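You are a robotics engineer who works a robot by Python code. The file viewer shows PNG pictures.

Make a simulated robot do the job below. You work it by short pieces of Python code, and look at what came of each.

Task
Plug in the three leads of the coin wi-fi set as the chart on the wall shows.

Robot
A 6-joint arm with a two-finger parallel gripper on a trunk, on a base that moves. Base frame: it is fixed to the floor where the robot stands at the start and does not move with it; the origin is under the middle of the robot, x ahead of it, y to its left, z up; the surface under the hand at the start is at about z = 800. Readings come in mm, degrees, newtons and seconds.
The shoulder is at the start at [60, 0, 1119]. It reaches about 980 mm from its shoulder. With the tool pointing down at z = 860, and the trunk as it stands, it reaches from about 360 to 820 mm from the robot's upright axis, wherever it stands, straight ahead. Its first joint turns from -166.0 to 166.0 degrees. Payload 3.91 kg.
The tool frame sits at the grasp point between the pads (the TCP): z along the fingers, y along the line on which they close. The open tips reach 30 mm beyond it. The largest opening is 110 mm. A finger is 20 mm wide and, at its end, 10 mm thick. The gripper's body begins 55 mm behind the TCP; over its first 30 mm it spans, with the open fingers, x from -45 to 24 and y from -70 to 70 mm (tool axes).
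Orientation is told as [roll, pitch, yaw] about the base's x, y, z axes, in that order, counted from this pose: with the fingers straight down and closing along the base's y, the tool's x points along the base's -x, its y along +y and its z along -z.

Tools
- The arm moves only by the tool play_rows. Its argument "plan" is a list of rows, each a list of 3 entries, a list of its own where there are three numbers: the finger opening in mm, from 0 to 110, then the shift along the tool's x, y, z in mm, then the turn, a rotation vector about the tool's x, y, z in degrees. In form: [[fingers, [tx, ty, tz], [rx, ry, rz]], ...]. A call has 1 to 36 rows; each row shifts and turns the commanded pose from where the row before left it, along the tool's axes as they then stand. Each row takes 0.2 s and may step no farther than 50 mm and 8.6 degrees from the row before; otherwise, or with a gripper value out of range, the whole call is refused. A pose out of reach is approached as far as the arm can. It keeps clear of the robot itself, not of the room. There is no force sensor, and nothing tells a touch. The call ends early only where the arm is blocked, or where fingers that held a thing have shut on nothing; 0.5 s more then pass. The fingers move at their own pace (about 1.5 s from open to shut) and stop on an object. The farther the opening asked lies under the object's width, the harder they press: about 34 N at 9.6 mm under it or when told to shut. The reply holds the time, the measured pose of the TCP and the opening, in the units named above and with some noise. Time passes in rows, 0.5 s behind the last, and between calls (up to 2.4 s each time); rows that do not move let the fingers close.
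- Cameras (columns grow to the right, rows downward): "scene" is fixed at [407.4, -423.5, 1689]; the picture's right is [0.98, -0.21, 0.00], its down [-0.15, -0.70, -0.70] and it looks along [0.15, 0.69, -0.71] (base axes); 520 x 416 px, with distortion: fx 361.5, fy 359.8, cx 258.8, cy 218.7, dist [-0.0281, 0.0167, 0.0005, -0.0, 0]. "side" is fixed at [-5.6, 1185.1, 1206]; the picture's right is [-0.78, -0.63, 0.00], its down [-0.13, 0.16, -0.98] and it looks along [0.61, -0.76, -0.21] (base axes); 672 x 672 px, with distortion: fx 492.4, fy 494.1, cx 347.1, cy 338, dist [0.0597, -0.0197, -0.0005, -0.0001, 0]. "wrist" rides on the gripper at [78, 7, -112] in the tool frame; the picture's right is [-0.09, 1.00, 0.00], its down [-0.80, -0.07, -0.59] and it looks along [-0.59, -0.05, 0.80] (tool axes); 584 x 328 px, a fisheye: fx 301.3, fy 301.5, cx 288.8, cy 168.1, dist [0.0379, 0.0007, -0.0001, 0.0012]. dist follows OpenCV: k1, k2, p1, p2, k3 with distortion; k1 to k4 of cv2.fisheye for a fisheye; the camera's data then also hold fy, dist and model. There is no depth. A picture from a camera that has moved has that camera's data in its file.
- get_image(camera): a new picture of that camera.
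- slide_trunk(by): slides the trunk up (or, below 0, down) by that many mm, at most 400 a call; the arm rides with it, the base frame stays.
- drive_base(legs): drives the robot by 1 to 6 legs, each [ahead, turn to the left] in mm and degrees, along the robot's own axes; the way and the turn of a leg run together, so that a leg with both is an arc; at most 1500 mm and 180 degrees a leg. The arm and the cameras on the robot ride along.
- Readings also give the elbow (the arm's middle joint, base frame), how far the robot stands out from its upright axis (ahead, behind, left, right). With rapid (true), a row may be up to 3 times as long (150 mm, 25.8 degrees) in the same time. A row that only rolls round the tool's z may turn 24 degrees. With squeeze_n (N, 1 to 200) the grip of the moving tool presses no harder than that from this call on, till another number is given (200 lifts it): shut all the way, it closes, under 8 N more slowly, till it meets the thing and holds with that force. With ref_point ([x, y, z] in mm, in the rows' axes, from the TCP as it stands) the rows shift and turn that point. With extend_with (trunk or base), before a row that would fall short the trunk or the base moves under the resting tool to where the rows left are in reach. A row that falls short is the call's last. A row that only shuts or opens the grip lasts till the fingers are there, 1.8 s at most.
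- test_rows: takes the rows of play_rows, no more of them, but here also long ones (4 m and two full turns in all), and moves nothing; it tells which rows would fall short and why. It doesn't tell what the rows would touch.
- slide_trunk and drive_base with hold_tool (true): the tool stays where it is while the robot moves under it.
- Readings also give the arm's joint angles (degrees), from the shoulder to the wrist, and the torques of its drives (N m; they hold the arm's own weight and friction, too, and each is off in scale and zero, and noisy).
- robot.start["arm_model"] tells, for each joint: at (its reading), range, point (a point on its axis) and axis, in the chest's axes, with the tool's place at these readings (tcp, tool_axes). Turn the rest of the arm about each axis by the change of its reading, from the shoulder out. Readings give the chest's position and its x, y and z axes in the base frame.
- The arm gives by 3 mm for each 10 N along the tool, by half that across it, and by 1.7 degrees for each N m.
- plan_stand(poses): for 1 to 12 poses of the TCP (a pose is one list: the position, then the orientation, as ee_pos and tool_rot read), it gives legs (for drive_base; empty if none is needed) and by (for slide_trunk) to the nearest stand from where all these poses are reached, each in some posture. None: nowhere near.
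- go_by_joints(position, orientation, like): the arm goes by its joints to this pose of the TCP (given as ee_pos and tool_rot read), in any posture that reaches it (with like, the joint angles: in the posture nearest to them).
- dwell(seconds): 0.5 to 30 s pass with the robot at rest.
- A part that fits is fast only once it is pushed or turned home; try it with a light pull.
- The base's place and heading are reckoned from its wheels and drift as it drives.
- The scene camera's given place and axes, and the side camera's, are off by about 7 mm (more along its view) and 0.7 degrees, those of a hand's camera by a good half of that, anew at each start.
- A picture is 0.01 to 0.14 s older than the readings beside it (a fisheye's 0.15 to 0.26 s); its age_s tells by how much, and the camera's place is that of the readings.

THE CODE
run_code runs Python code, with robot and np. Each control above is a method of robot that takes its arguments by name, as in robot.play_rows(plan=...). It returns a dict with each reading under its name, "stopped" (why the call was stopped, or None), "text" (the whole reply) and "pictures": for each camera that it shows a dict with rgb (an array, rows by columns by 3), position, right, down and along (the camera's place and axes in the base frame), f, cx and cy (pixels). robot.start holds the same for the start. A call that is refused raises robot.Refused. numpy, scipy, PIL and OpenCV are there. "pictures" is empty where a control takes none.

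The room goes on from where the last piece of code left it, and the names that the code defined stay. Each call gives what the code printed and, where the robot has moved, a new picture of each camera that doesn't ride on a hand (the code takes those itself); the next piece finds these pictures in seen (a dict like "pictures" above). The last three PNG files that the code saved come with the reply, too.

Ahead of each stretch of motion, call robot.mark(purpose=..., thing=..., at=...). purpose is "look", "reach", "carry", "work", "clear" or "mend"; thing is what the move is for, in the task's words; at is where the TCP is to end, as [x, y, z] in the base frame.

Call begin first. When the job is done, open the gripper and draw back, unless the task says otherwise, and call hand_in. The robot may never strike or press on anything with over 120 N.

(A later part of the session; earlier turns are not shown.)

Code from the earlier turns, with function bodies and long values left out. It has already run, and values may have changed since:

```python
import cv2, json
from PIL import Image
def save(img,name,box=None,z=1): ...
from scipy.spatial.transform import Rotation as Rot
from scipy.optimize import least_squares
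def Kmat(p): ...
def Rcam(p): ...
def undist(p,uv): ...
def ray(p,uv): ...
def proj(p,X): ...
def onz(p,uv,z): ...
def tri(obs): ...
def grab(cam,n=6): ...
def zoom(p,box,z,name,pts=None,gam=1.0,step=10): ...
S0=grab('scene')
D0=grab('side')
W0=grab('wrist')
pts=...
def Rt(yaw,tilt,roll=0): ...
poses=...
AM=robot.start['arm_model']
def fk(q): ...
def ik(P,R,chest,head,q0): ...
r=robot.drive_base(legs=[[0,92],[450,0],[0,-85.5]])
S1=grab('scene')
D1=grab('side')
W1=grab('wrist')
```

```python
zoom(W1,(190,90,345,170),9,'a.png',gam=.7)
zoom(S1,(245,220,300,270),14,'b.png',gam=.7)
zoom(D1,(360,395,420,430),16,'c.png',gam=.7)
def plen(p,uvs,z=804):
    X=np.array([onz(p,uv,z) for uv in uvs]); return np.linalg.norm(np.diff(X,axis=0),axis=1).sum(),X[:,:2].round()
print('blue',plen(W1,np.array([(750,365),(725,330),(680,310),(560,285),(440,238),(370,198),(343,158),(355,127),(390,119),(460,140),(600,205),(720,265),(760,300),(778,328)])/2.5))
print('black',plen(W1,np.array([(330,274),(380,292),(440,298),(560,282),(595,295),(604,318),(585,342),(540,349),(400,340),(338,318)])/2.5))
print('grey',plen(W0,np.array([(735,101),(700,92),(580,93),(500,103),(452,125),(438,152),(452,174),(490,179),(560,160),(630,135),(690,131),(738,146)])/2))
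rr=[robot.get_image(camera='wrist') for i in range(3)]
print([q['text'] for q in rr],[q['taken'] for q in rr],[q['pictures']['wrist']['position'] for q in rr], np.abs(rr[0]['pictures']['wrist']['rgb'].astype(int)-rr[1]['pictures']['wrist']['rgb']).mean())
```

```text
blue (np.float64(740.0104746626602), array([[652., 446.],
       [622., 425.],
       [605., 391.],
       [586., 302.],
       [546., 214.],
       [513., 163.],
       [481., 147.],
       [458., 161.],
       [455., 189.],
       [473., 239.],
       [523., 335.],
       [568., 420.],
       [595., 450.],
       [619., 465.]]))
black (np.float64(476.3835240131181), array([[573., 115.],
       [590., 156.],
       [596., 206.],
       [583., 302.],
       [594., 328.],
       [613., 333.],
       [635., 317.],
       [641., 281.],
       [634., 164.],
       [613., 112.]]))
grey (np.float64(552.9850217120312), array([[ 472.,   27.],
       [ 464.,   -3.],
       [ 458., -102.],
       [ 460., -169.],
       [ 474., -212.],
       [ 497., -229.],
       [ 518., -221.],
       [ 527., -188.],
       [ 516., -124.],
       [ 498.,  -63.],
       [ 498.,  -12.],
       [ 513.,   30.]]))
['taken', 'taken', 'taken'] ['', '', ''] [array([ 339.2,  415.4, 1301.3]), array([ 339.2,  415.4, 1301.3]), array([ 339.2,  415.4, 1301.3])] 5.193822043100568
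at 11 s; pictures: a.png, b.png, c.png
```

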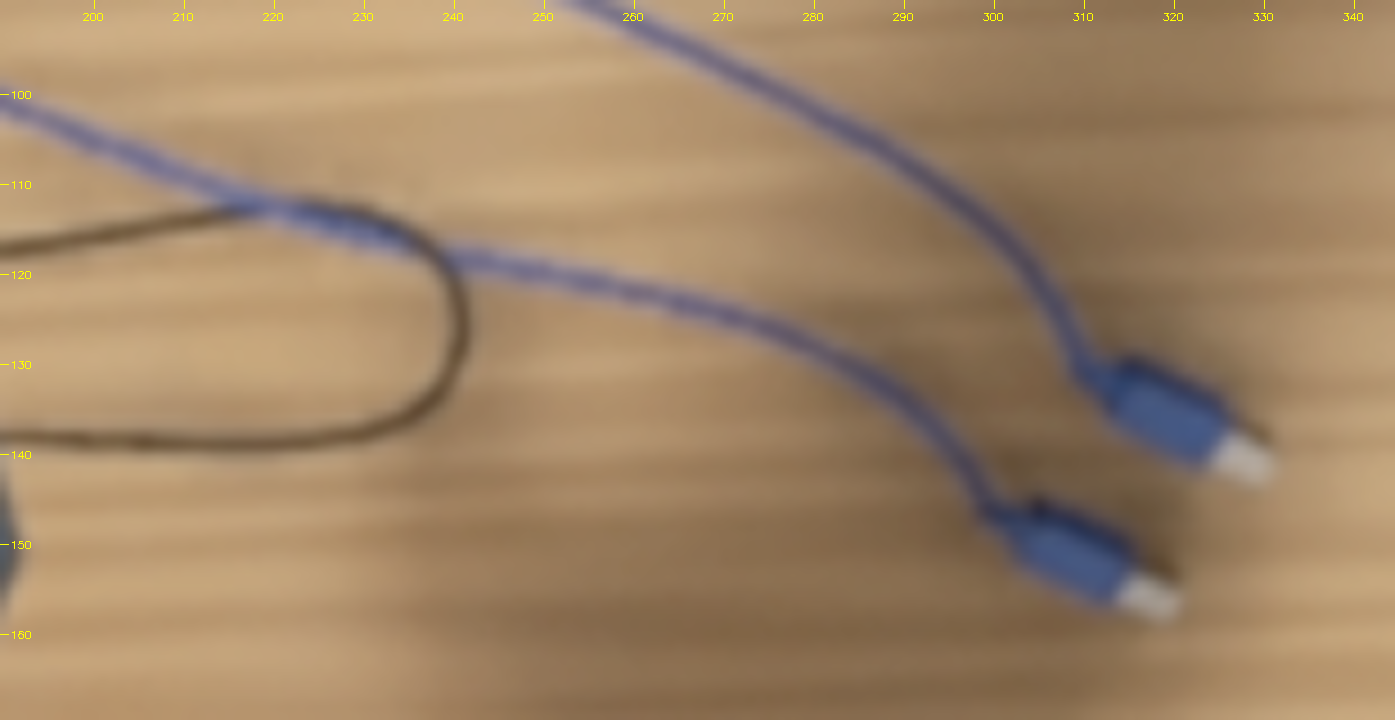

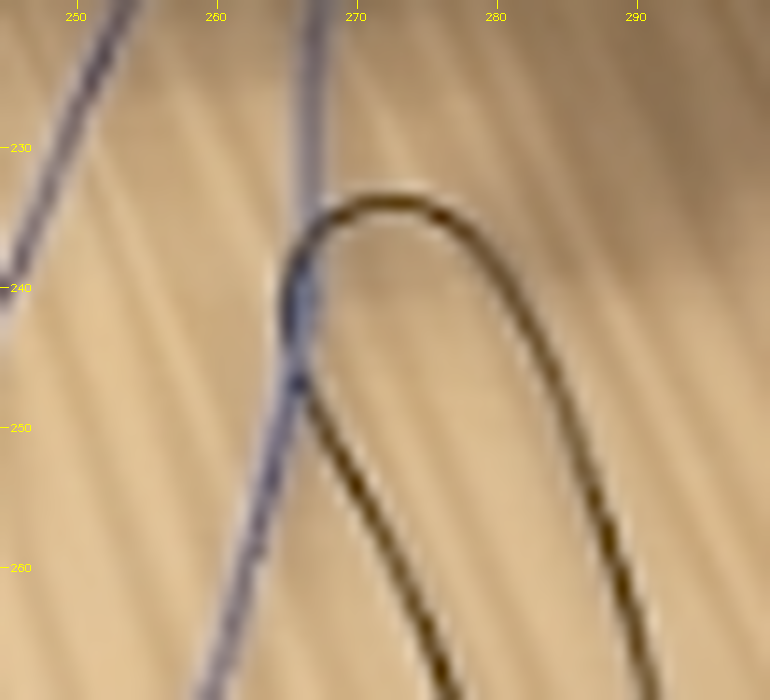

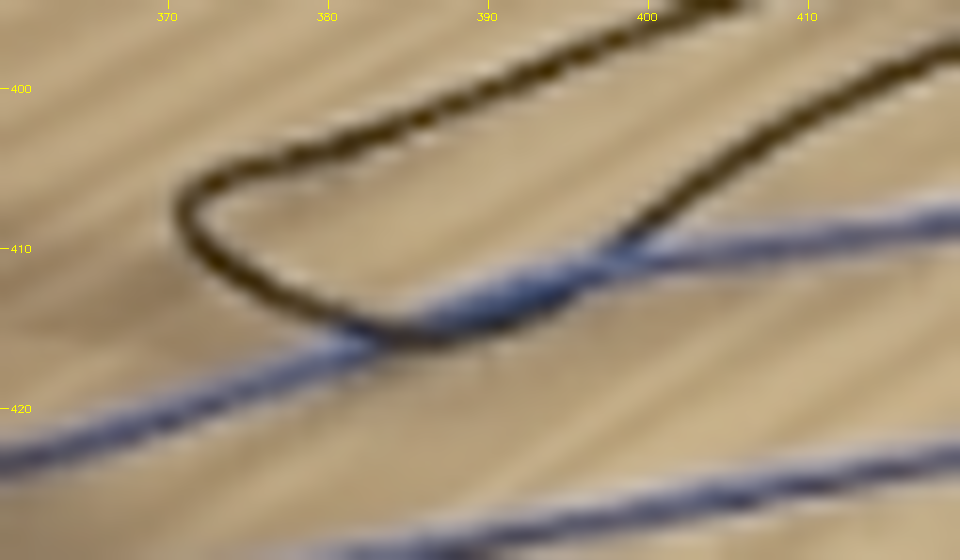

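```python
from scipy.spatial.transform import Slerp
F0=np.diag([-1,1,-1.])
def Rfrom(rpy): return Rot.from_euler('xyz',rpy,degrees=True).as_matrix()@F0
def rpy(R): return Rot.from_matrix(R@F0).as_euler('xyz',degrees=True)
class St: pass
st=St(); st.P=np.array(r['ee_pos']); st.R=Rfrom(r['tool_rot']); st.g=110; st.last=r; LOG=[]
def play(poses,gs,**kw):
    rows=[];P,R=st.P.copy(),st.R.copy()
    for (p,Rn),g in zip(poses,gs):
        rows.append([float(g),(R.T@(p-P)).tolist(),Rot.from_matrix(R.T@Rn).as_rotvec(degrees=True).tolist()]);P,R=np.array(p,float),Rn
    r=robot.play_rows(plan=rows,**kw)
    st.P,st.R,st.g,st.last=P,R,gs[-1],r
    LOG.append((P.copy(),R.copy(),r))
    print('t',r['time_s'],'stop',r['stopped'],'pos',r['ee_pos'],'rot',r['tool_rot'],'open',r['opening'],'| err',np.array(r['ee_pos'])-P,Rot.from_matrix(Rfrom(r['tool_rot'])@R.T).as_rotvec(degrees=True),'\n  q',r['joint angles'],'tq',r['joint torques'],'chest',r['chest position'])
    return r
def path(ways,R1=None,v=35,w=7,n=None,rs=(0,1)):
    # Bezier through control points, eased
    C=np.array([st.P]+[np.array(x,float) for x in ways]); R1=st.R if R1 is None else R1
    from scipy.special import comb
    t=np.linspace(0,1,400);m=len(C)-1
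    B=sum(comb(m,i)*((1-t)**(m-i)*t**i)[:,None]*C[i] for i in range(m+1))
    L=np.r_[0,np.cumsum(np.linalg.norm(np.diff(B,axis=0),axis=1))]+t*1e-6
    ang=np.degrees(Rot.from_matrix(st.R.T@R1).magnitude())
    if n is None: n=int(max(2,np.ceil(1.3*max(L[-1]/v,ang/w/(rs[1]-rs[0])))))
    u=np.arange(1,n+1)/n; a=.23
    s=np.where(u<a,u**2/(2*a),np.where(u>1-a,1-a-(1-u)**2/(2*a),u-a/2))/(1-a)
    sl=Slerp([0,1],Rot.from_matrix([st.R,R1]))
    return [(np.array([np.interp(x*L[-1],L,B[:,k]) for k in range(3)]),sl(np.clip((x-rs[0])/(rs[1]-rs[0]),0,1)).as_matrix()) for x in s]
def move(ways,R1=None,g=None,v=35,w=7,n=None,rs=(0,1),hold=1,**kw):
    ps=path(ways,R1,v,w,n,rs); ps+= [ps[-1]]*hold
    return play(ps,[st.g if g is None else g]*len(ps),**kw)
V={}
def snap(name,n=10,show=True):
    p=grab('wrist',n); p['cP']=st.P.copy();p['cR']=st.R.copy();p['r']=st.last
    p['mP']=np.array(st.last['ee_pos']);p['mR']=Rfrom(st.last['tool_rot'])
    p['side']=grab('side',5);p['scene']=grab('scene',5);V[name]=p
    if show: zoom(p,(0,0,584,328),2.5,'a.png',step=20,gam=.8)
    return p
snap('v0',show=False)
for a,b in [((313,134),(324.5,139.5)),((302.5,149.5),(314.5,154.7))]:
    A,B=onz(W1,a,814),onz(W1,b,814);print((A+B)/2,np.linalg.norm(B-A),np.degrees(np.arctan2(*(B-A)[1::-1])))
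Rg=Rt(58,22)
tip=np.array([622,481,803.])
Pg=tip-30*Rg[:,2]
robot.mark(purpose="reach",thing="blue lead's first plug",at=Pg.tolist())
Rm=Rt(35,16)
move([[540,440,1010]],Rm,g=32)
p=snap('v1')
print(p['mR'].T@(p['position']-p['mP']))
```

```text
[624.48 479.25 814.  ] 25.30059718203314 63.72029216855603
[659.6  462.17 814.  ] 26.63512019548981 64.79892013299306
t 13.7 stop None pos [538.9, 441.1, 1009.6] rot [-0.3, -16.2, 35.4] open 31.9 | err [-1.1  1.1 -0.4] [-0.12 -0.33  0.32] 
  q [15.5, 22.5, 0.0, 119.4, 23.5, 28.3, -63.9] tq [-0.56, -14.83, 0.4, -3.77, 0.3, -0.23, -0.03] chest [-8.4, 469.4, 1118.5]
[  77.68    6.76 -110.6 ]
at 14 s; pictures: scene, side, a.png
```

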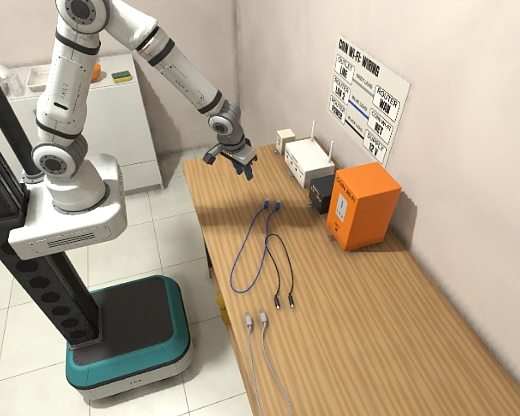

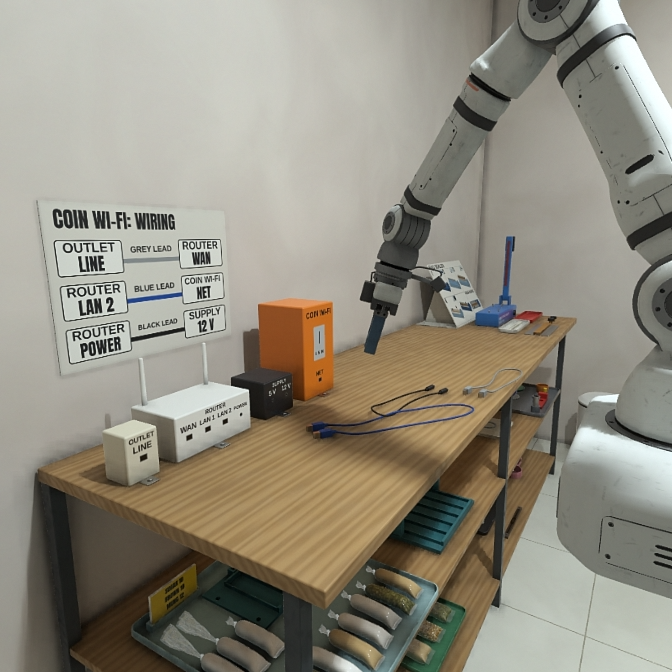

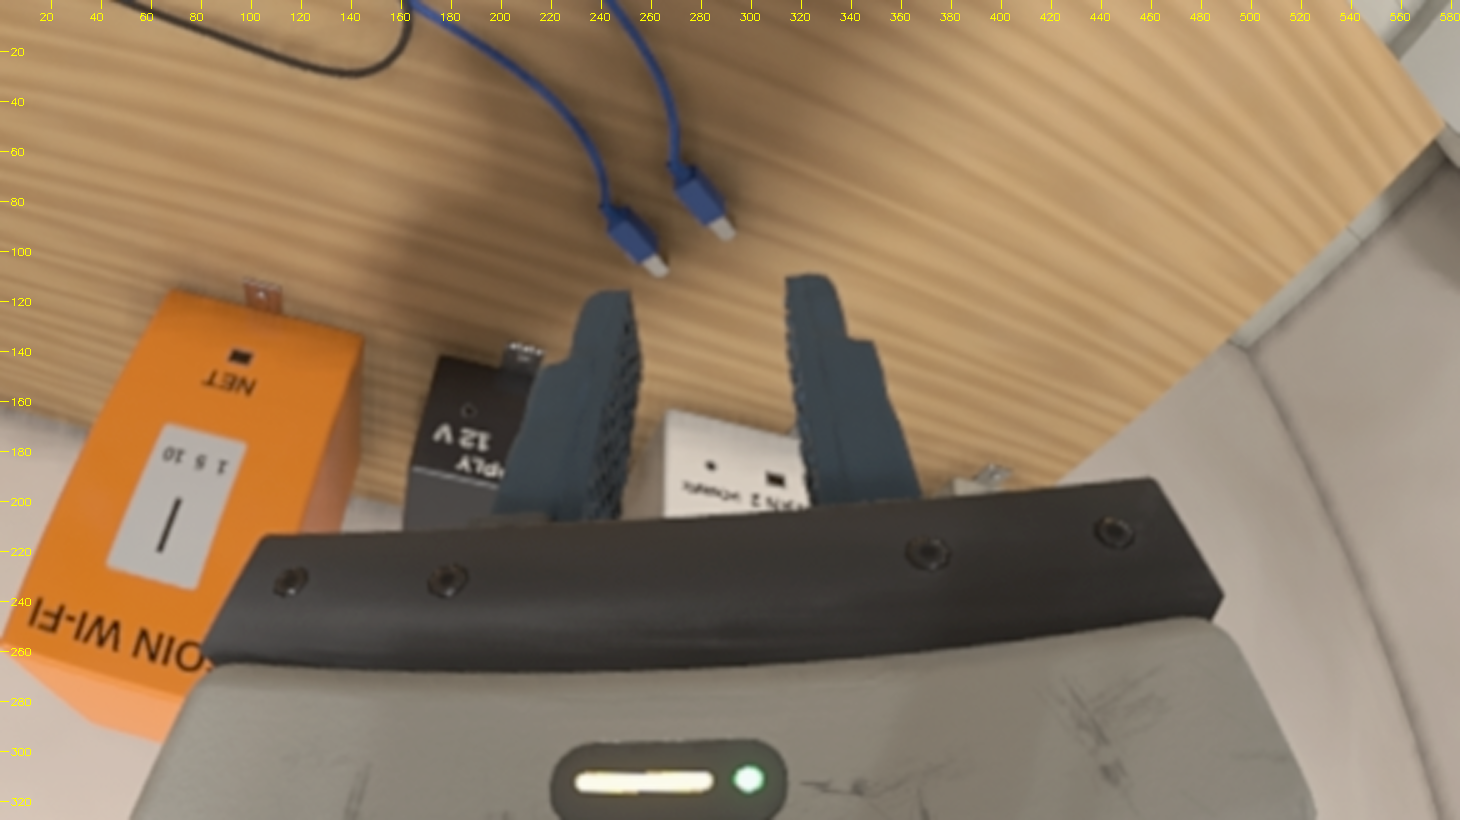

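```python
p=V['v1']
print(tri([(V['v0'],(318.7,136.7)),(p,(281,79.8))]),tri([(V['v0'],(308.5,152.1)),(p,(253.2,95.6))]))
for a,b in [((275.3,71.5),(292,94.5)),((247,88),(264.5,109))]:
    A,B=onz(p,a,812),onz(p,b,811);print(A,B,np.linalg.norm(B-A),np.degrees(np.arctan2(*(B-A)[1::-1])))
Rg=Rt(63,22)
tip=np.array([624,480,803.])
Pg=tip-30*Rg[:,2]
move([Pg-50*Rg[:,2]],Rg,g=32)
p=snap('v2')
for k,p in V.items():
    print(k,p['mR'].T@(p['position']-p['mP']),p['cR'].T@(p['position']-p['cP']),Rot.from_matrix(p['mR'].T@Rcam(p)).as_rotvec(degrees=True),Rot.from_matrix(p['cR'].T@Rcam(p)).as_rotvec(degrees=True))
```

```text
(array([608.04, 475.58, 841.  ]), [array([ 0. , -0.2]), array([-0.2,  0.4])]) (array([641.74, 459.9 , 839.74]), [array([ 0.2, -0.4]), array([-0.5,  0.5])])
[618.82 474.71 812.  ] [638.76 508.14 811.  ] 38.93811870597249 59.176769092435066
[654.88 456.86 812.  ] [675.12 490.07 811.  ] 38.901162414000616 58.638794663353586
t 15.4 stop None pos [610.2, 454.6, 877.8] rot [0.0, -22.2, 63.1] open 31.9 | err [-0.19  1.3   0.63] [ 0.18 -0.09  0.1 ] 
  q [16.6, 46.1, 0.0, 104.0, 44.7, 30.9, -112.1] tq [-0.33, -20.14, 0.27, -2.8, 0.44, 0.09, -0.07] chest [-8.4, 469.3, 1118.5]
v0 [  78.82    6.85 -111.16] [  78.82    6.85 -111.16] [-27.66 -30.21  91.33] [-27.66 -30.21  91.33]
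v1 [  77.68    6.76 -110.6 ] [  78.48    8.13 -109.99] [-27.47 -30.1   91.67] [-27.57 -30.28  91.2 ]
v2 [  79.12    8.18 -109.73] [  78.29    8.75 -109.64] [-27.6  -30.19  91.39] [-27.81 -30.29  91.28]
at 15 s; pictures: scene, side, a.png
```

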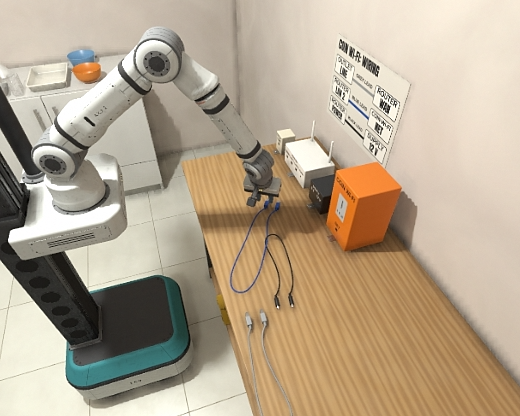

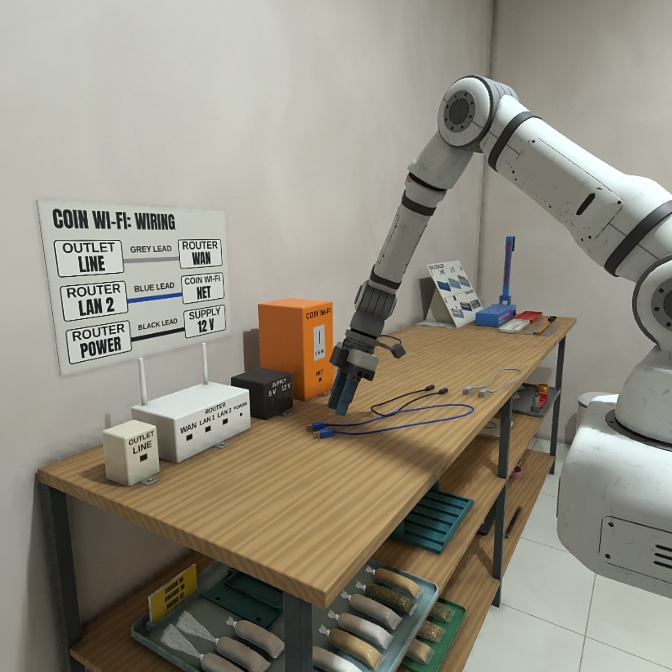

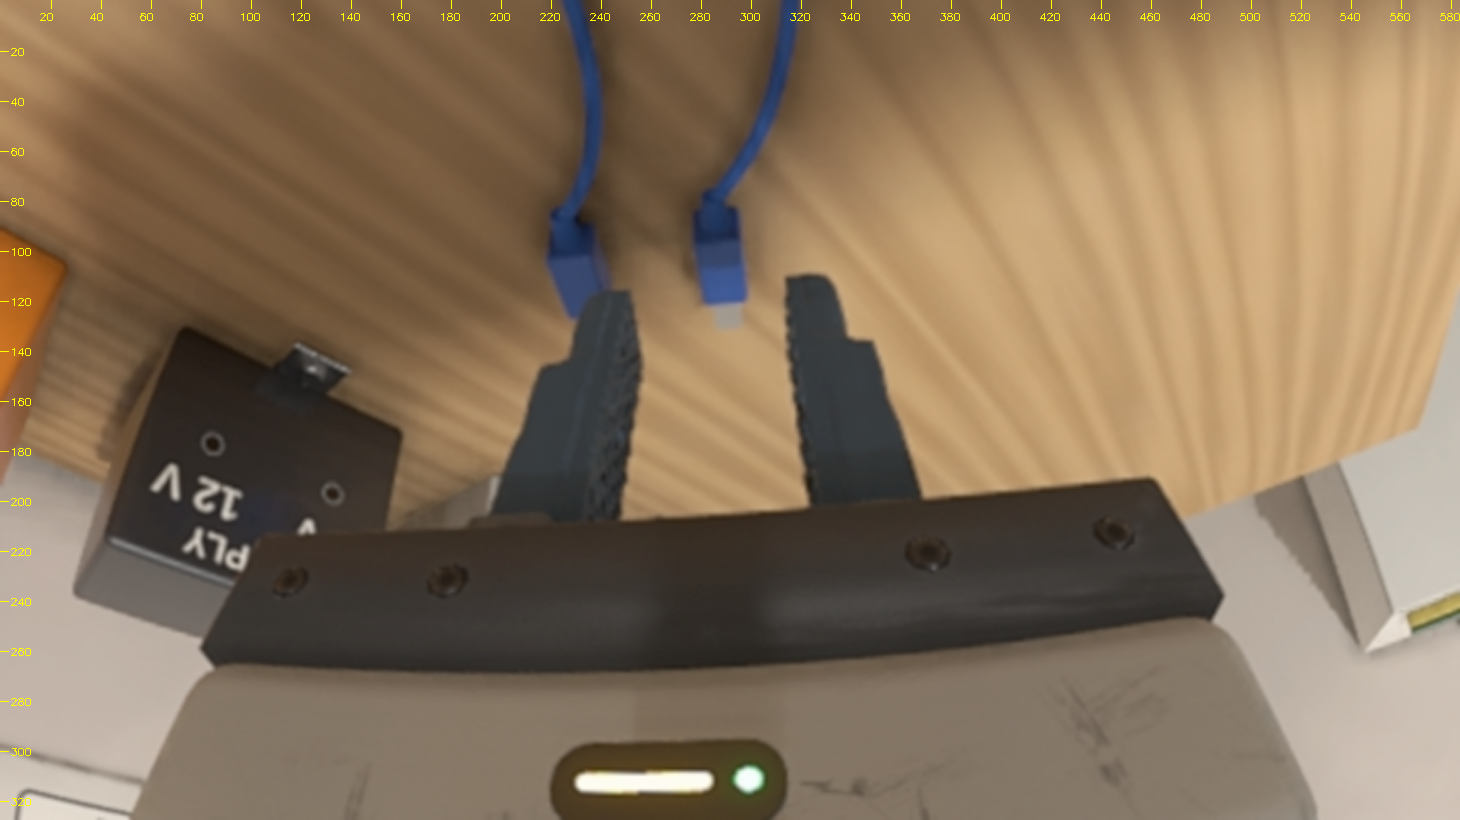

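```python
zoom(V['v2'],(205,70,360,160),9,'a.png',gam=.6,step=5)
zoom(V['v1'],(225,55,345,135),11,'b.png',gam=.6,step=5)
zoom(V['v2'],(0,85,175,250),6,'c.png',gam=.6)
for k,g in (('v2',32),('v0',110)):
    p=V[k]
    T=np.array([[10,-g/2,30],[-10,-g/2,30],[10,g/2,30],[-10,g/2,30]])
    print(proj(p,p['mP']+T@p['mR'].T))
```

```text
[[254.2  117.77]
 [259.51 149.87]
 [315.89 112.92]
 [317.29 145.67]]
[[186.68 122.56]
 [195.63 152.91]
 [390.98 106.9 ]
 [387.77 139.11]]
at 15 s; pictures: a.png, b.png, c.png
```

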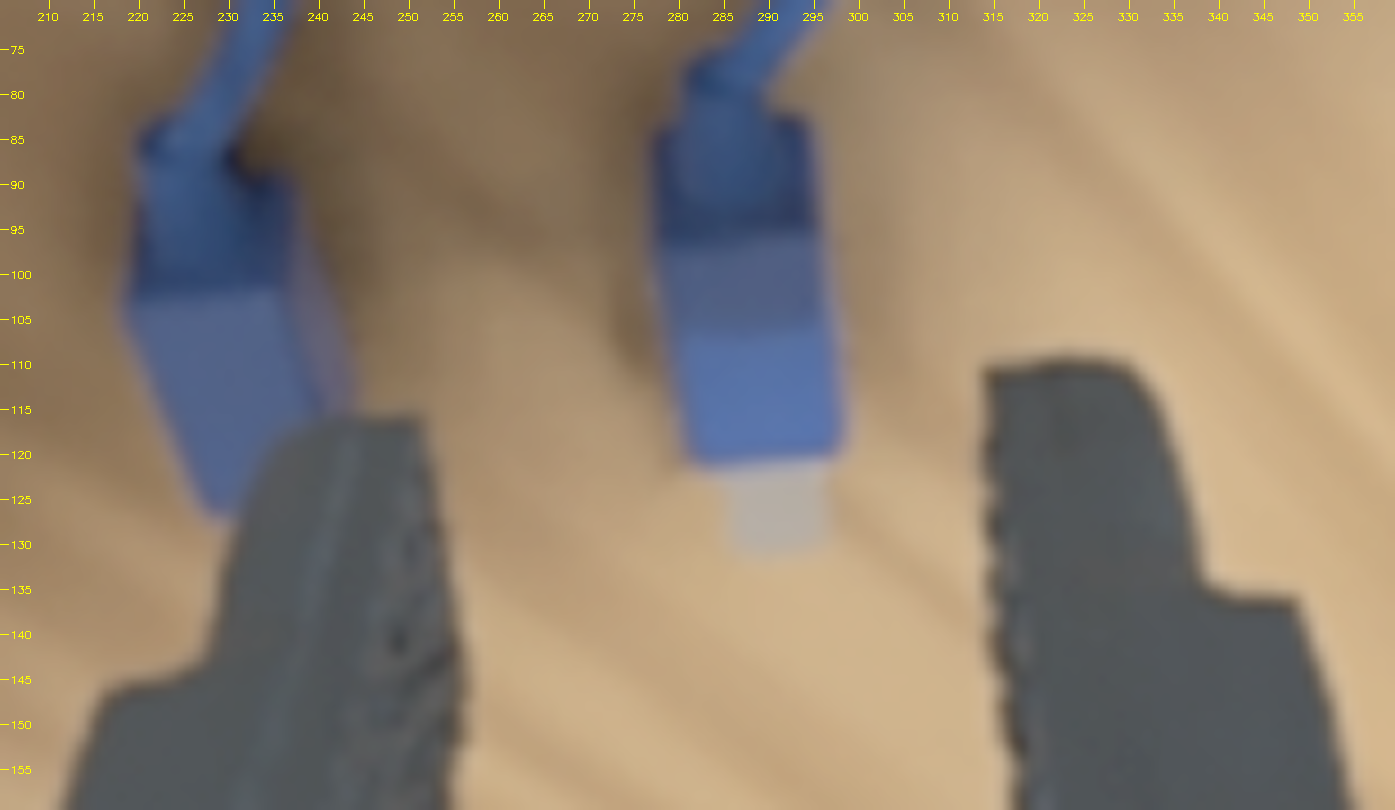

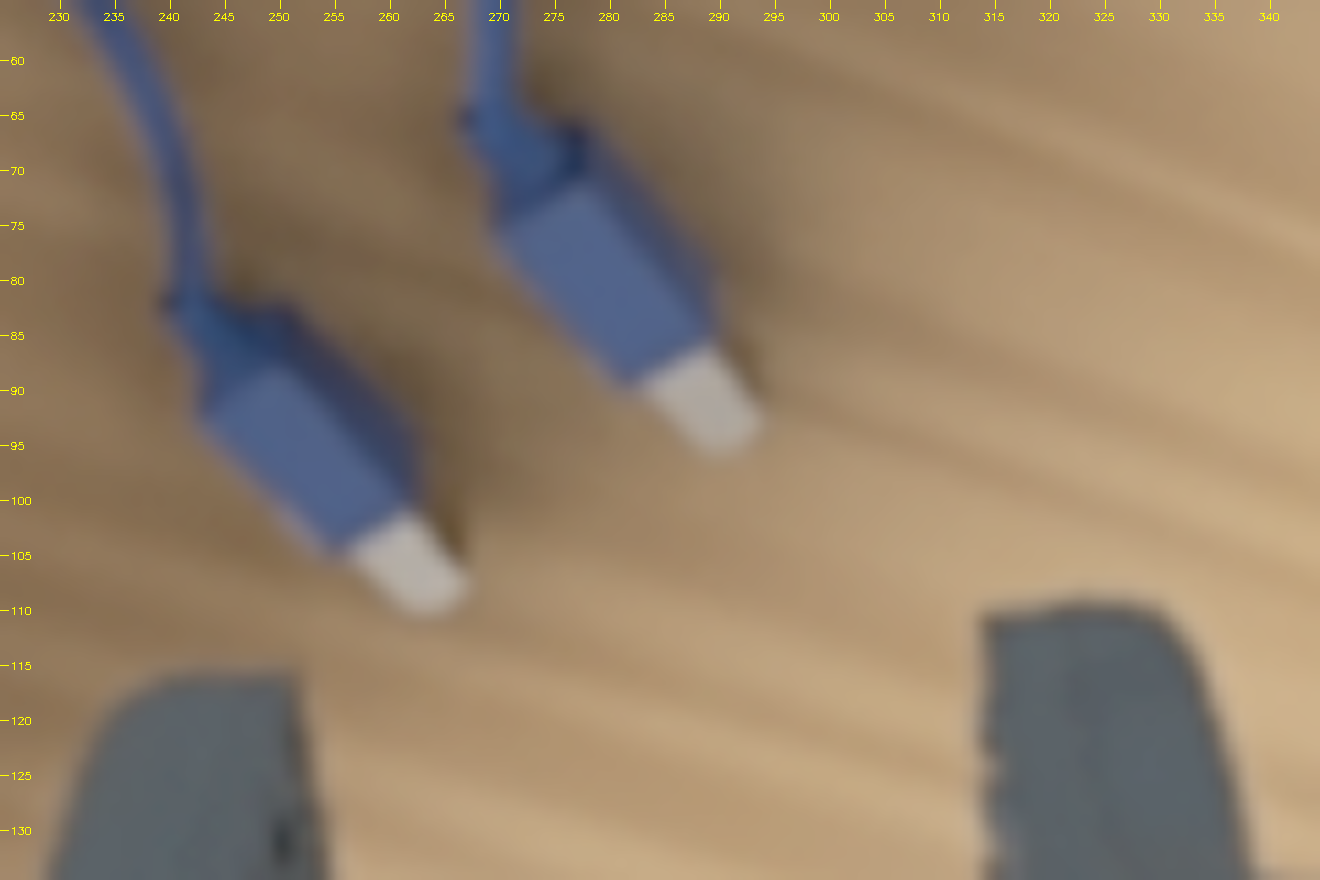

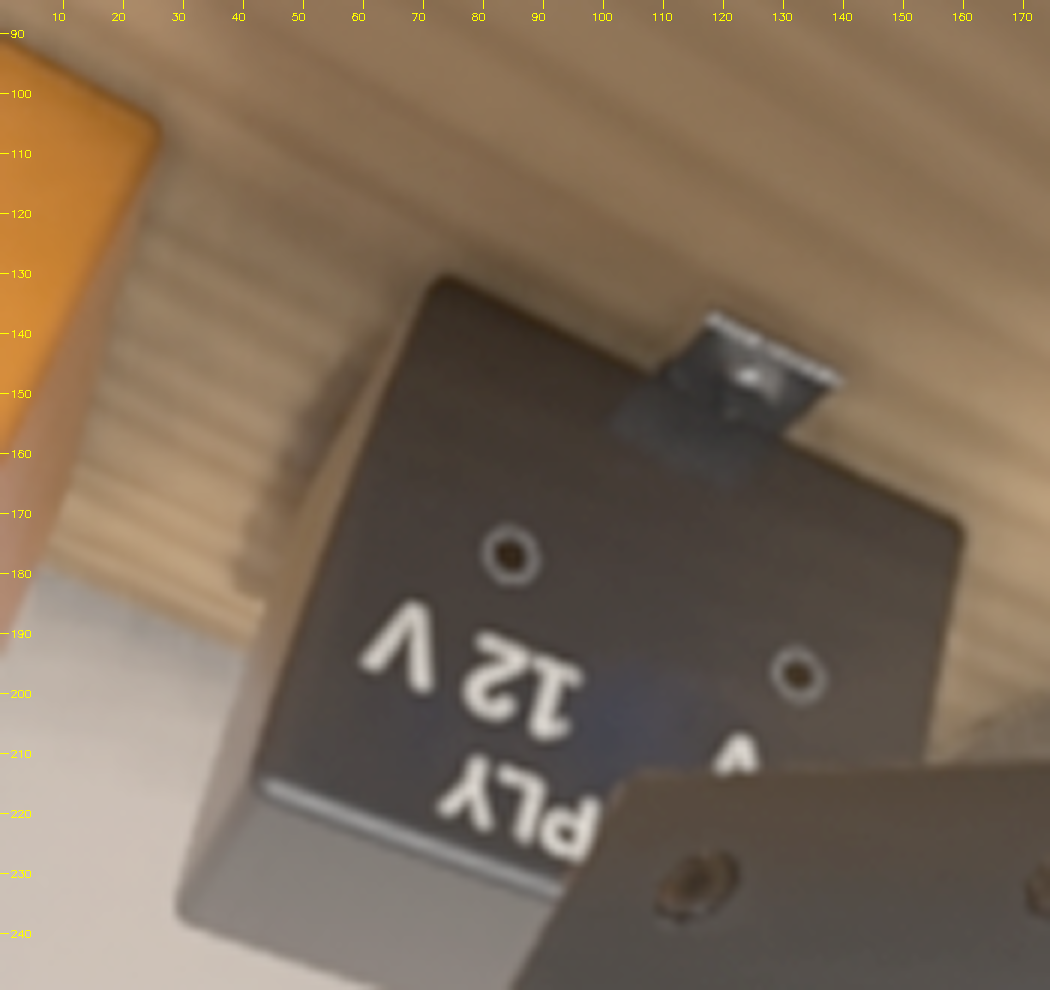

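```python
zoom(V['v1'],(35,105,225,240),7,'a.png',gam=.7,step=10)
zoom(V['v1'],(255,150,430,215),8,'b.png',gam=.9,step=10)
zoom(V['v0'],(130,95,440,220),5,'c.png',gam=.6)
```

```text
at 15 s; pictures: a.png, b.png, c.png
```

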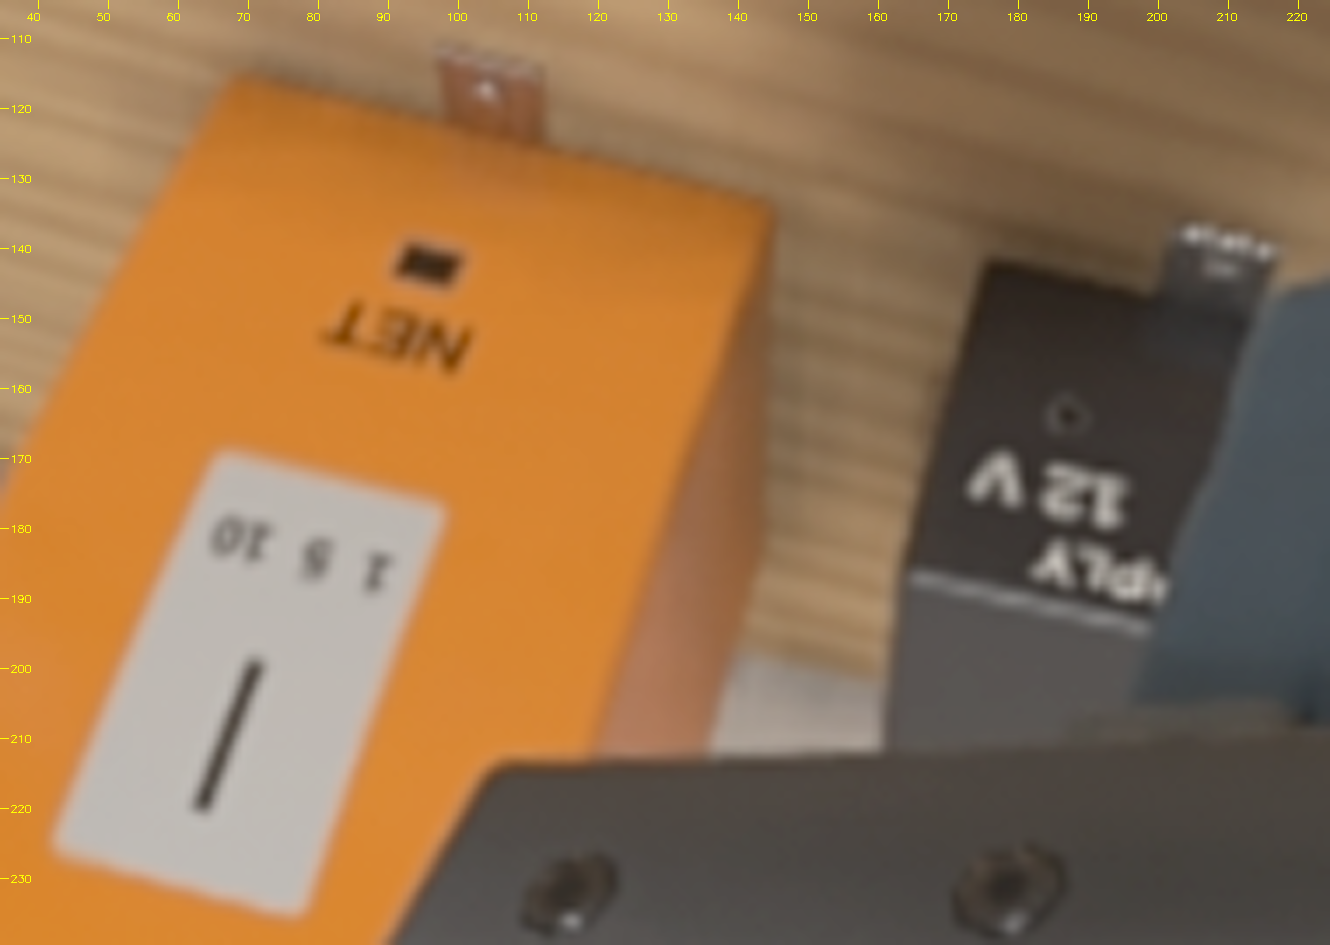

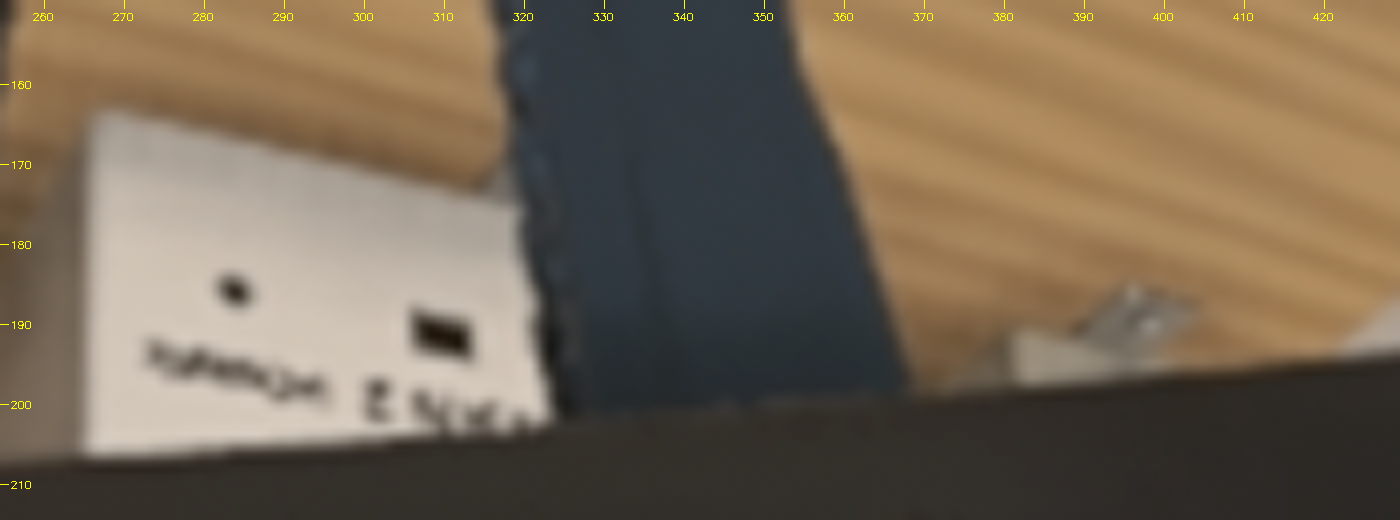

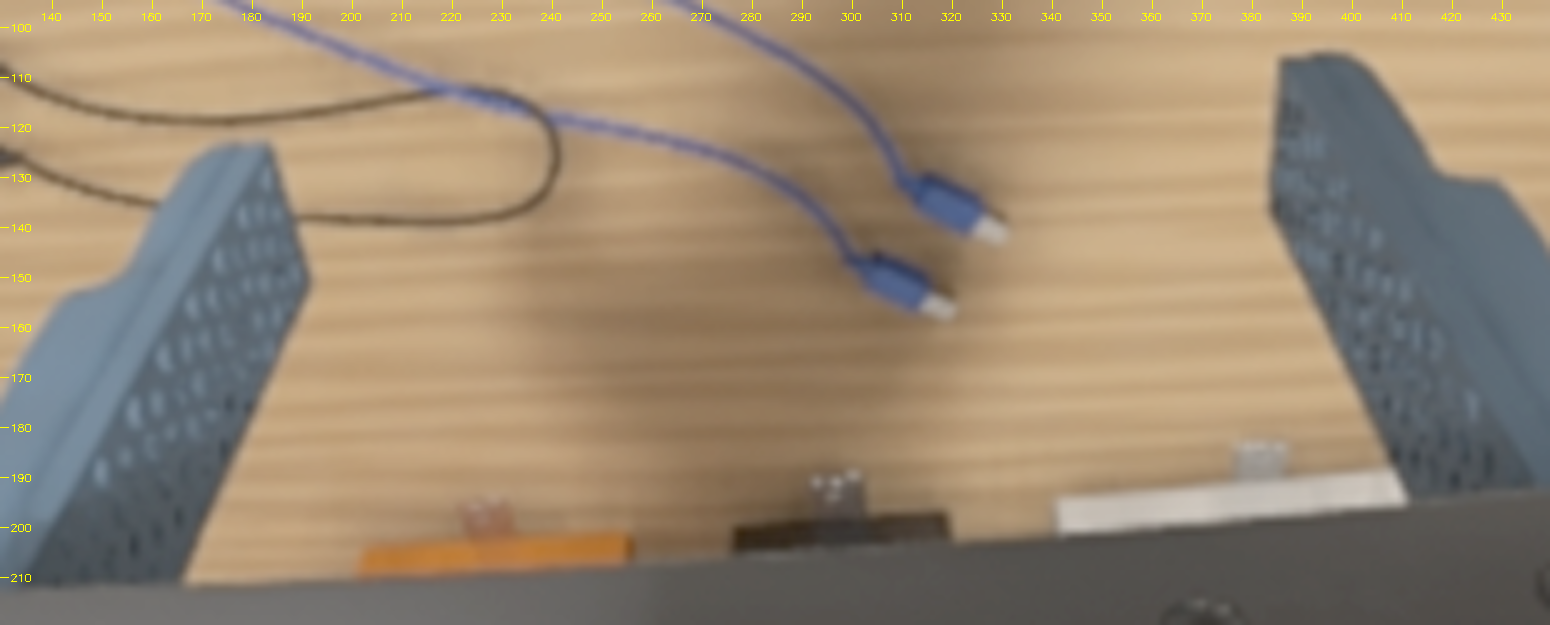

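```python
from scipy.ndimage import map_coordinates, gaussian_filter1d
HEt=np.array([78.3,7.3,-111.5]); HER=Rot.from_matrix([p['mR'].T@Rcam(p) for p in V.values()]).mean().as_matrix()
PR={}   # name -> [value, prior mean, sigma]
def par(n,v,s): 
    v=np.atleast_1d(np.array(v,float)); PR[n]=[v.copy(),v.copy(),np.ones_like(v)*s]
def Q(): return {k:v[0] for k,v in PR.items()}
def rv(x): return cv2.Rodrigues(np.radians(np.array(x,float)))[0]
def Rz(a): a=np.radians(a);c,s=np.cos(a),np.sin(a);return np.array([[c,-s,0],[s,c,0],[0,0,1]])
par('he',np.zeros(6),[3,3,3,.35,.35,.35]); par('side',np.zeros(6),[12,12,7,.6,.6,.9]); par('scene',np.zeros(6),[12,12,7,.6,.6,.9])
par('z0',803,8); par('dev',[768,614,6.6],[20,20,2]); par('hs',38,10)
SY=dict(LINE=183,WAN=88,LAN1=44,LAN2=0,POWER=-44,V5=-144,V12=-188,NET=-328,rtR=-72,rtL=116,suL=-120,suR=-214,orL=-262,orR=-392,ouR=155,ouL=211)
for k,v in SY.items(): par('y'+k,v,.001 if k=='LAN2' else 20)
DEVOF=dict(LINE='ou',WAN='rt',LAN1='rt',LAN2='rt',POWER='rt',V5='su',V12='su',NET='or')
for k in ('ou','su','or'): par('d'+k,0,1.0)
par('drt',0,.001)
par('plug',[26,14,13],4); par('b2',[624,482,59],10); par('b1',[659,465,59],10); par('fing',[9.7,.3],[.4,.5])
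def devp(q,k,h=None,dy=0,dx=0):
    d=q['d'+DEVOF.get(k,k[:2])][0]
    return np.array([q['dev'][0],q['dev'][1],q['z0'][0]])+Rz(q['dev'][2])@[d+dx,q['y'+k][0]+dy,q['hs'][0] if h is None else h]
def plugp(q,k,a,b,c):
    L,W,H=q['plug'];return np.array([q[k][0],q[k][1],q['z0'][0]])+Rz(q[k][2])@[a*L/2,b*W/2,c*H]
FIX={'side':D1,'scene':S1}
RC={}
def campose(q,v):
    if v=='tool': return HEt+q['he'][:3], rv(q['he'][3:])@HER
    p=FIX[v] if v in FIX else V[v]
    if v not in RC: RC[v]=Rcam(p)
    if v in FIX: return p['position']+q[v][:3], rv(q[v][3:])@RC[v]
    P,R=toolpose(q,v); return P+R@(HEt+q['he'][:3]), R@rv(q['he'][3:])@HER
def toolpose(q,v):
    p=V[v]
    if v not in RC: RC[v]=Rcam(p)
    R=RC[v]@HER.T; P=p['position']-R@HEt
    return P+q['e'+v][:3], rv(q['e'+v][3:])@R
def cam(v,q=None):
    q=q or Q(); p=dict(FIX[v] if v in FIX else V['v0' if v=='tool' else v]); P,R=campose(q,v)
    p['position']=P;p['right'],p['down'],p['along']=R.T;return p
def addview(v): par('e'+v,np.zeros(6),[.5,.5,.5,.1,.1,.1])
OBS={}
def unit(v,uv):
    p=FIX[v] if v in FIX else V['v0']; d=undist(p,uv); return d/np.linalg.norm(d,axis=1)[:,None],p['f']
def opt(v,name,fn,uv,s=.5):
    d,f=unit(v,uv);d=d[0];e1=np.cross([0,1,0],d);e1/=np.linalg.norm(e1);e2=np.cross(d,e1)
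    OBS[(v,name)]=('p',fn,np.array([e1,e2])*f,s,np.array(uv))
def oln(v,name,fn,uvs,s=.5):
    d,f=unit(v,uvs);OBS[(v,name)]=('l',fn,d*f,s,np.array(uvs))
def ores(q,key,cp=None):
    t,fn,E,s,_=OBS[key];P,R=cp or campose(q,key[0])
    if t=='p': c=R.T@(fn(q)-P);return E@c/np.linalg.norm(c)
    A,B=fn(q);a=A-P;b=B-P;n=R.T@np.array([a[1]*b[2]-a[2]*b[1],a[2]*b[0]-a[0]*b[2],a[0]*b[1]-a[1]*b[0]]);return E@n/np.linalg.norm(n)
class Spy(dict):
    def __getitem__(s,k): s.used.add(k);return dict.__getitem__(s,k)
SD={}
def solve(it=6,show=True,thr=1.0,only=None):
    names=list(PR);idx={};n=0
    for k in names: idx[k]=slice(n,n+len(PR[k][0]));n+=len(PR[k][0])
    for _ in range(it):
        q=Spy(Q());H=np.zeros((n,n));g=np.zeros(n)
        for k in names:
            v,m,s=PR[k];H[idx[k],idx[k]]+=np.diag(1/s**2);g[idx[k]]+=(v-m)/s**2
        for key,o in OBS.items():
            q.used=set();r0=ores(q,key);us=list(q.used);cols=[];J=[]
            for k in us:
                v=PR[k][0]
                for j in range(len(v)):
                    v[j]+=1e-4;J.append((ores(q,key)-r0)/1e-4);v[j]-=1e-4;cols.append(idx[k].start+j)
            J=np.array(J).T/o[3];r=r0/o[3];w=1/(1+(r/2.5)**2) if _>0 else np.ones_like(r)
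            H[np.ix_(cols,cols)]+=J.T@(w[:,None]*J);g[cols]+=J.T@(w*r)
        C=np.linalg.inv(H);dx=-C@g
        for k in names: PR[k][0]+=dx[idx[k]];SD[k]=np.sqrt(np.diag(C)[idx[k]])
    st.C,st.idx=C,idx
    if show:
        q=Q()
        for k in names:
            if (only is None and (SD[k]<.98*PR[k][2]).any()) or (only and k in only): print(k,q[k],'+-',SD[k])
        for key in OBS:
            r=ores(q,key)
            if np.abs(r).max()>thr: print('  res',key,r)
for v in V: addview(v)
D=lambda k,h=None:(lambda q:devp(q,k,h))
PL=lambda k,a,b,c:(lambda q:plugp(q,k,a,b,c))
for k in ['LINE','WAN','LAN1','LAN2','POWER','NET']:
    opt('side',k,D(k),pts[k][0],.4);opt('scene',k,D(k),pts[k][1],.5)
opt('side','V12',D('V12'),(286.2,393.7));opt('side','V5',D('V5'),(272.2,399.4))
for k,uv in dict(NET=(95.8,142.3),V12=(187,163.6),POWER=(283.8,185.8),LAN2=(309.8,191.3)).items(): opt('v1',k,D(k),uv,.3)
for k,uv in dict(V12=(84.7,176.9),V5=(132.6,196.9)).items(): opt('v2',k,D(k),uv,.3)
for v,dd in dict(v0=dict(orR=(202,204),orL=(256,201.3),suR=(276.4,200),suL=(319,197),rtR=(341,194.2)),v1=dict(orR=(68,114.3),orL=(145.3,133.3),suR=(175.2,141),rtR=(265.8,162.3)),v2=dict(orL=(27.5,105),suR=(72.3,129),suL=(161,172))).items():
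    for k,uv in dd.items(): opt(v,k,D(k,0),uv,.8)
for v,k,L in [('v2','b2',[(-1,-1,0,277,84),(-1,1,0,294.4,82.3),(-1,-1,1,277.4,97),(-1,1,1,295.4,95.3),(1,-1,1,281.2,121.7),(1,1,1,298.8,120)]),
              ('v2','b1',[(-1,1,0,236.8,88.5),(-1,-1,1,218,103),(-1,1,1,235.5,101.3),(1,-1,1,227.5,127.5)]),
              ('v1','b2',[(-1,1,0,277.4,65),(-1,-1,1,269,75.3),(-1,1,1,277.6,70.8),(1,-1,1,281.2,90.8),(1,1,1,289.3,85.5)]),
              ('v1','b1',[(-1,1,0,250.8,81.8),(-1,-1,1,242.2,92.2),(-1,1,1,250.2,87.3),(1,-1,1,254.8,105.7),(1,1,1,262.5,100.8)])]:
    for a,b,c,x,y in L: opt(v,(k,a,b,c),PL(k,a,b,c),(x,y),.6)
opt('v0','b2',PL('b2',0,0,1),(318.9,136.9));opt('v0','b1',PL('b1',0,0,1),(308.7,152.1))
opt('side','b2',PL('b2',0,0,.5),(325.3,432.8),.7);opt('side','b1',PL('b1',0,0,.5),(317.6,425.7),.7)
opt('scene','b2',PL('b2',0,0,.5),(266,203.4),.7);opt('scene','b1',PL('b1',0,0,.5),(277,205.2),.7)
FG=lambda a,b,g:(lambda q:np.array([a*q['fing'][0],b*(g/2+q['fing'][1]),30]))
for a,b,g,x,y in [(1,-1,110,183.3,122.8),(-1,-1,110,192,151),(1,1,110,385.6,106),(-1,1,110,383.3,136.5),(1,-1,31.9,251.6,115.3),(1,1,31.9,313.7,110.2)]:
    opt('tool',(a,b,g),FG(a,b,g),(x,y),.6)
solve()
```

```text
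he [ 0.23  0.98 -3.29 -0.42  0.28 -0.12] +- [0.57 0.59 0.85 0.17 0.14 0.15]
side [ 9.78 -2.67 -1.97  0.25  0.28  0.15] +- [6.91 6.05 4.98 0.18 0.33 0.31]
scene [ 1.21  0.97 -1.55 -0.25 -0.2   0.48] +- [8.42 6.2  6.28 0.26 0.43 0.31]
z0 [800.47] +- [1.36]
dev [767.16 620.65   7.39] +- [1.59 1.86 0.28]
hs [37.03] +- [0.45]
yLINE [182.3] +- [1.71]
yWAN [88.21] +- [1.38]
yLAN1 [44.22] +- [1.3]
yPOWER [-43.98] +- [0.68]
yV5 [-143.58] +- [0.98]
yV12 [-191.67] +- [1.15]
yNET [-327.21] +- [1.57]
yrtR [-72.94] +- [1.3]
ysuL [-119.91] +- [1.14]
ysuR [-216.95] +- [1.33]
yorL [-263.02] +- [1.5]
yorR [-390.35] +- [2.04]
dou [0.11] +- [0.85]
dsu [0.22] +- [0.6]
dor [0.17] +- [0.83]
plug [25.1  11.9  12.31] +- [0.41 0.26 0.4 ]
b2 [623.78 486.32  63.88] +- [0.8  1.09 0.72]
b1 [659.46 469.22  63.6 ] +- [0.97 1.05 0.93]
fing [9.56 0.61] +- [0.16 0.25]
ev0 [ 0.09  0.27  0.01  0.07 -0.01  0.05] +- [0.48 0.48 0.49 0.09 0.09 0.09]
ev1 [-0.37 -0.37 -0.05 -0.04  0.03 -0.03] +- [0.43 0.42 0.46 0.09 0.08 0.09]
ev2 [ 0.26  0.07  0.08 -0.01 -0.01 -0.  ] +- [0.45 0.45 0.47 0.1  0.09 0.09]
at 15 s; pictures: none, as the robot has not moved
```

```python
Dh=grab('side',24);Wh=grab('wrist',24)
def tile(items,name):
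    ims=[]
    for it in items:
        zoom(it[0],it[1],it[2],'/tmp/t.png',gam=it[3] if len(it)>3 else 1,step=5,pts=it[4] if len(it)>4 else None);ims.append(np.array(Image.open('/tmp/t.png')))
    H=max(i.shape[0] for i in ims);Image.fromarray(np.hstack([np.pad(i,((0,H-i.shape[0]),(0,4),(0,0))) for i in ims])).save(name)
tile([(Dh,(300,414,342,444),18,.8),(Dh,(456,378,494,404),18,.8)],'a.png')
tile([(Wh,(268,70,310,140),13,.8),(V['v0'],(78,56,116,98),20,1)],'b.png')
tile([(Dh,(132,446,156,468),20),(Dh,(180,408,246,446),12)],'c.png')
```

```text
at 15 s; pictures: b.png, t.png, c.png
```

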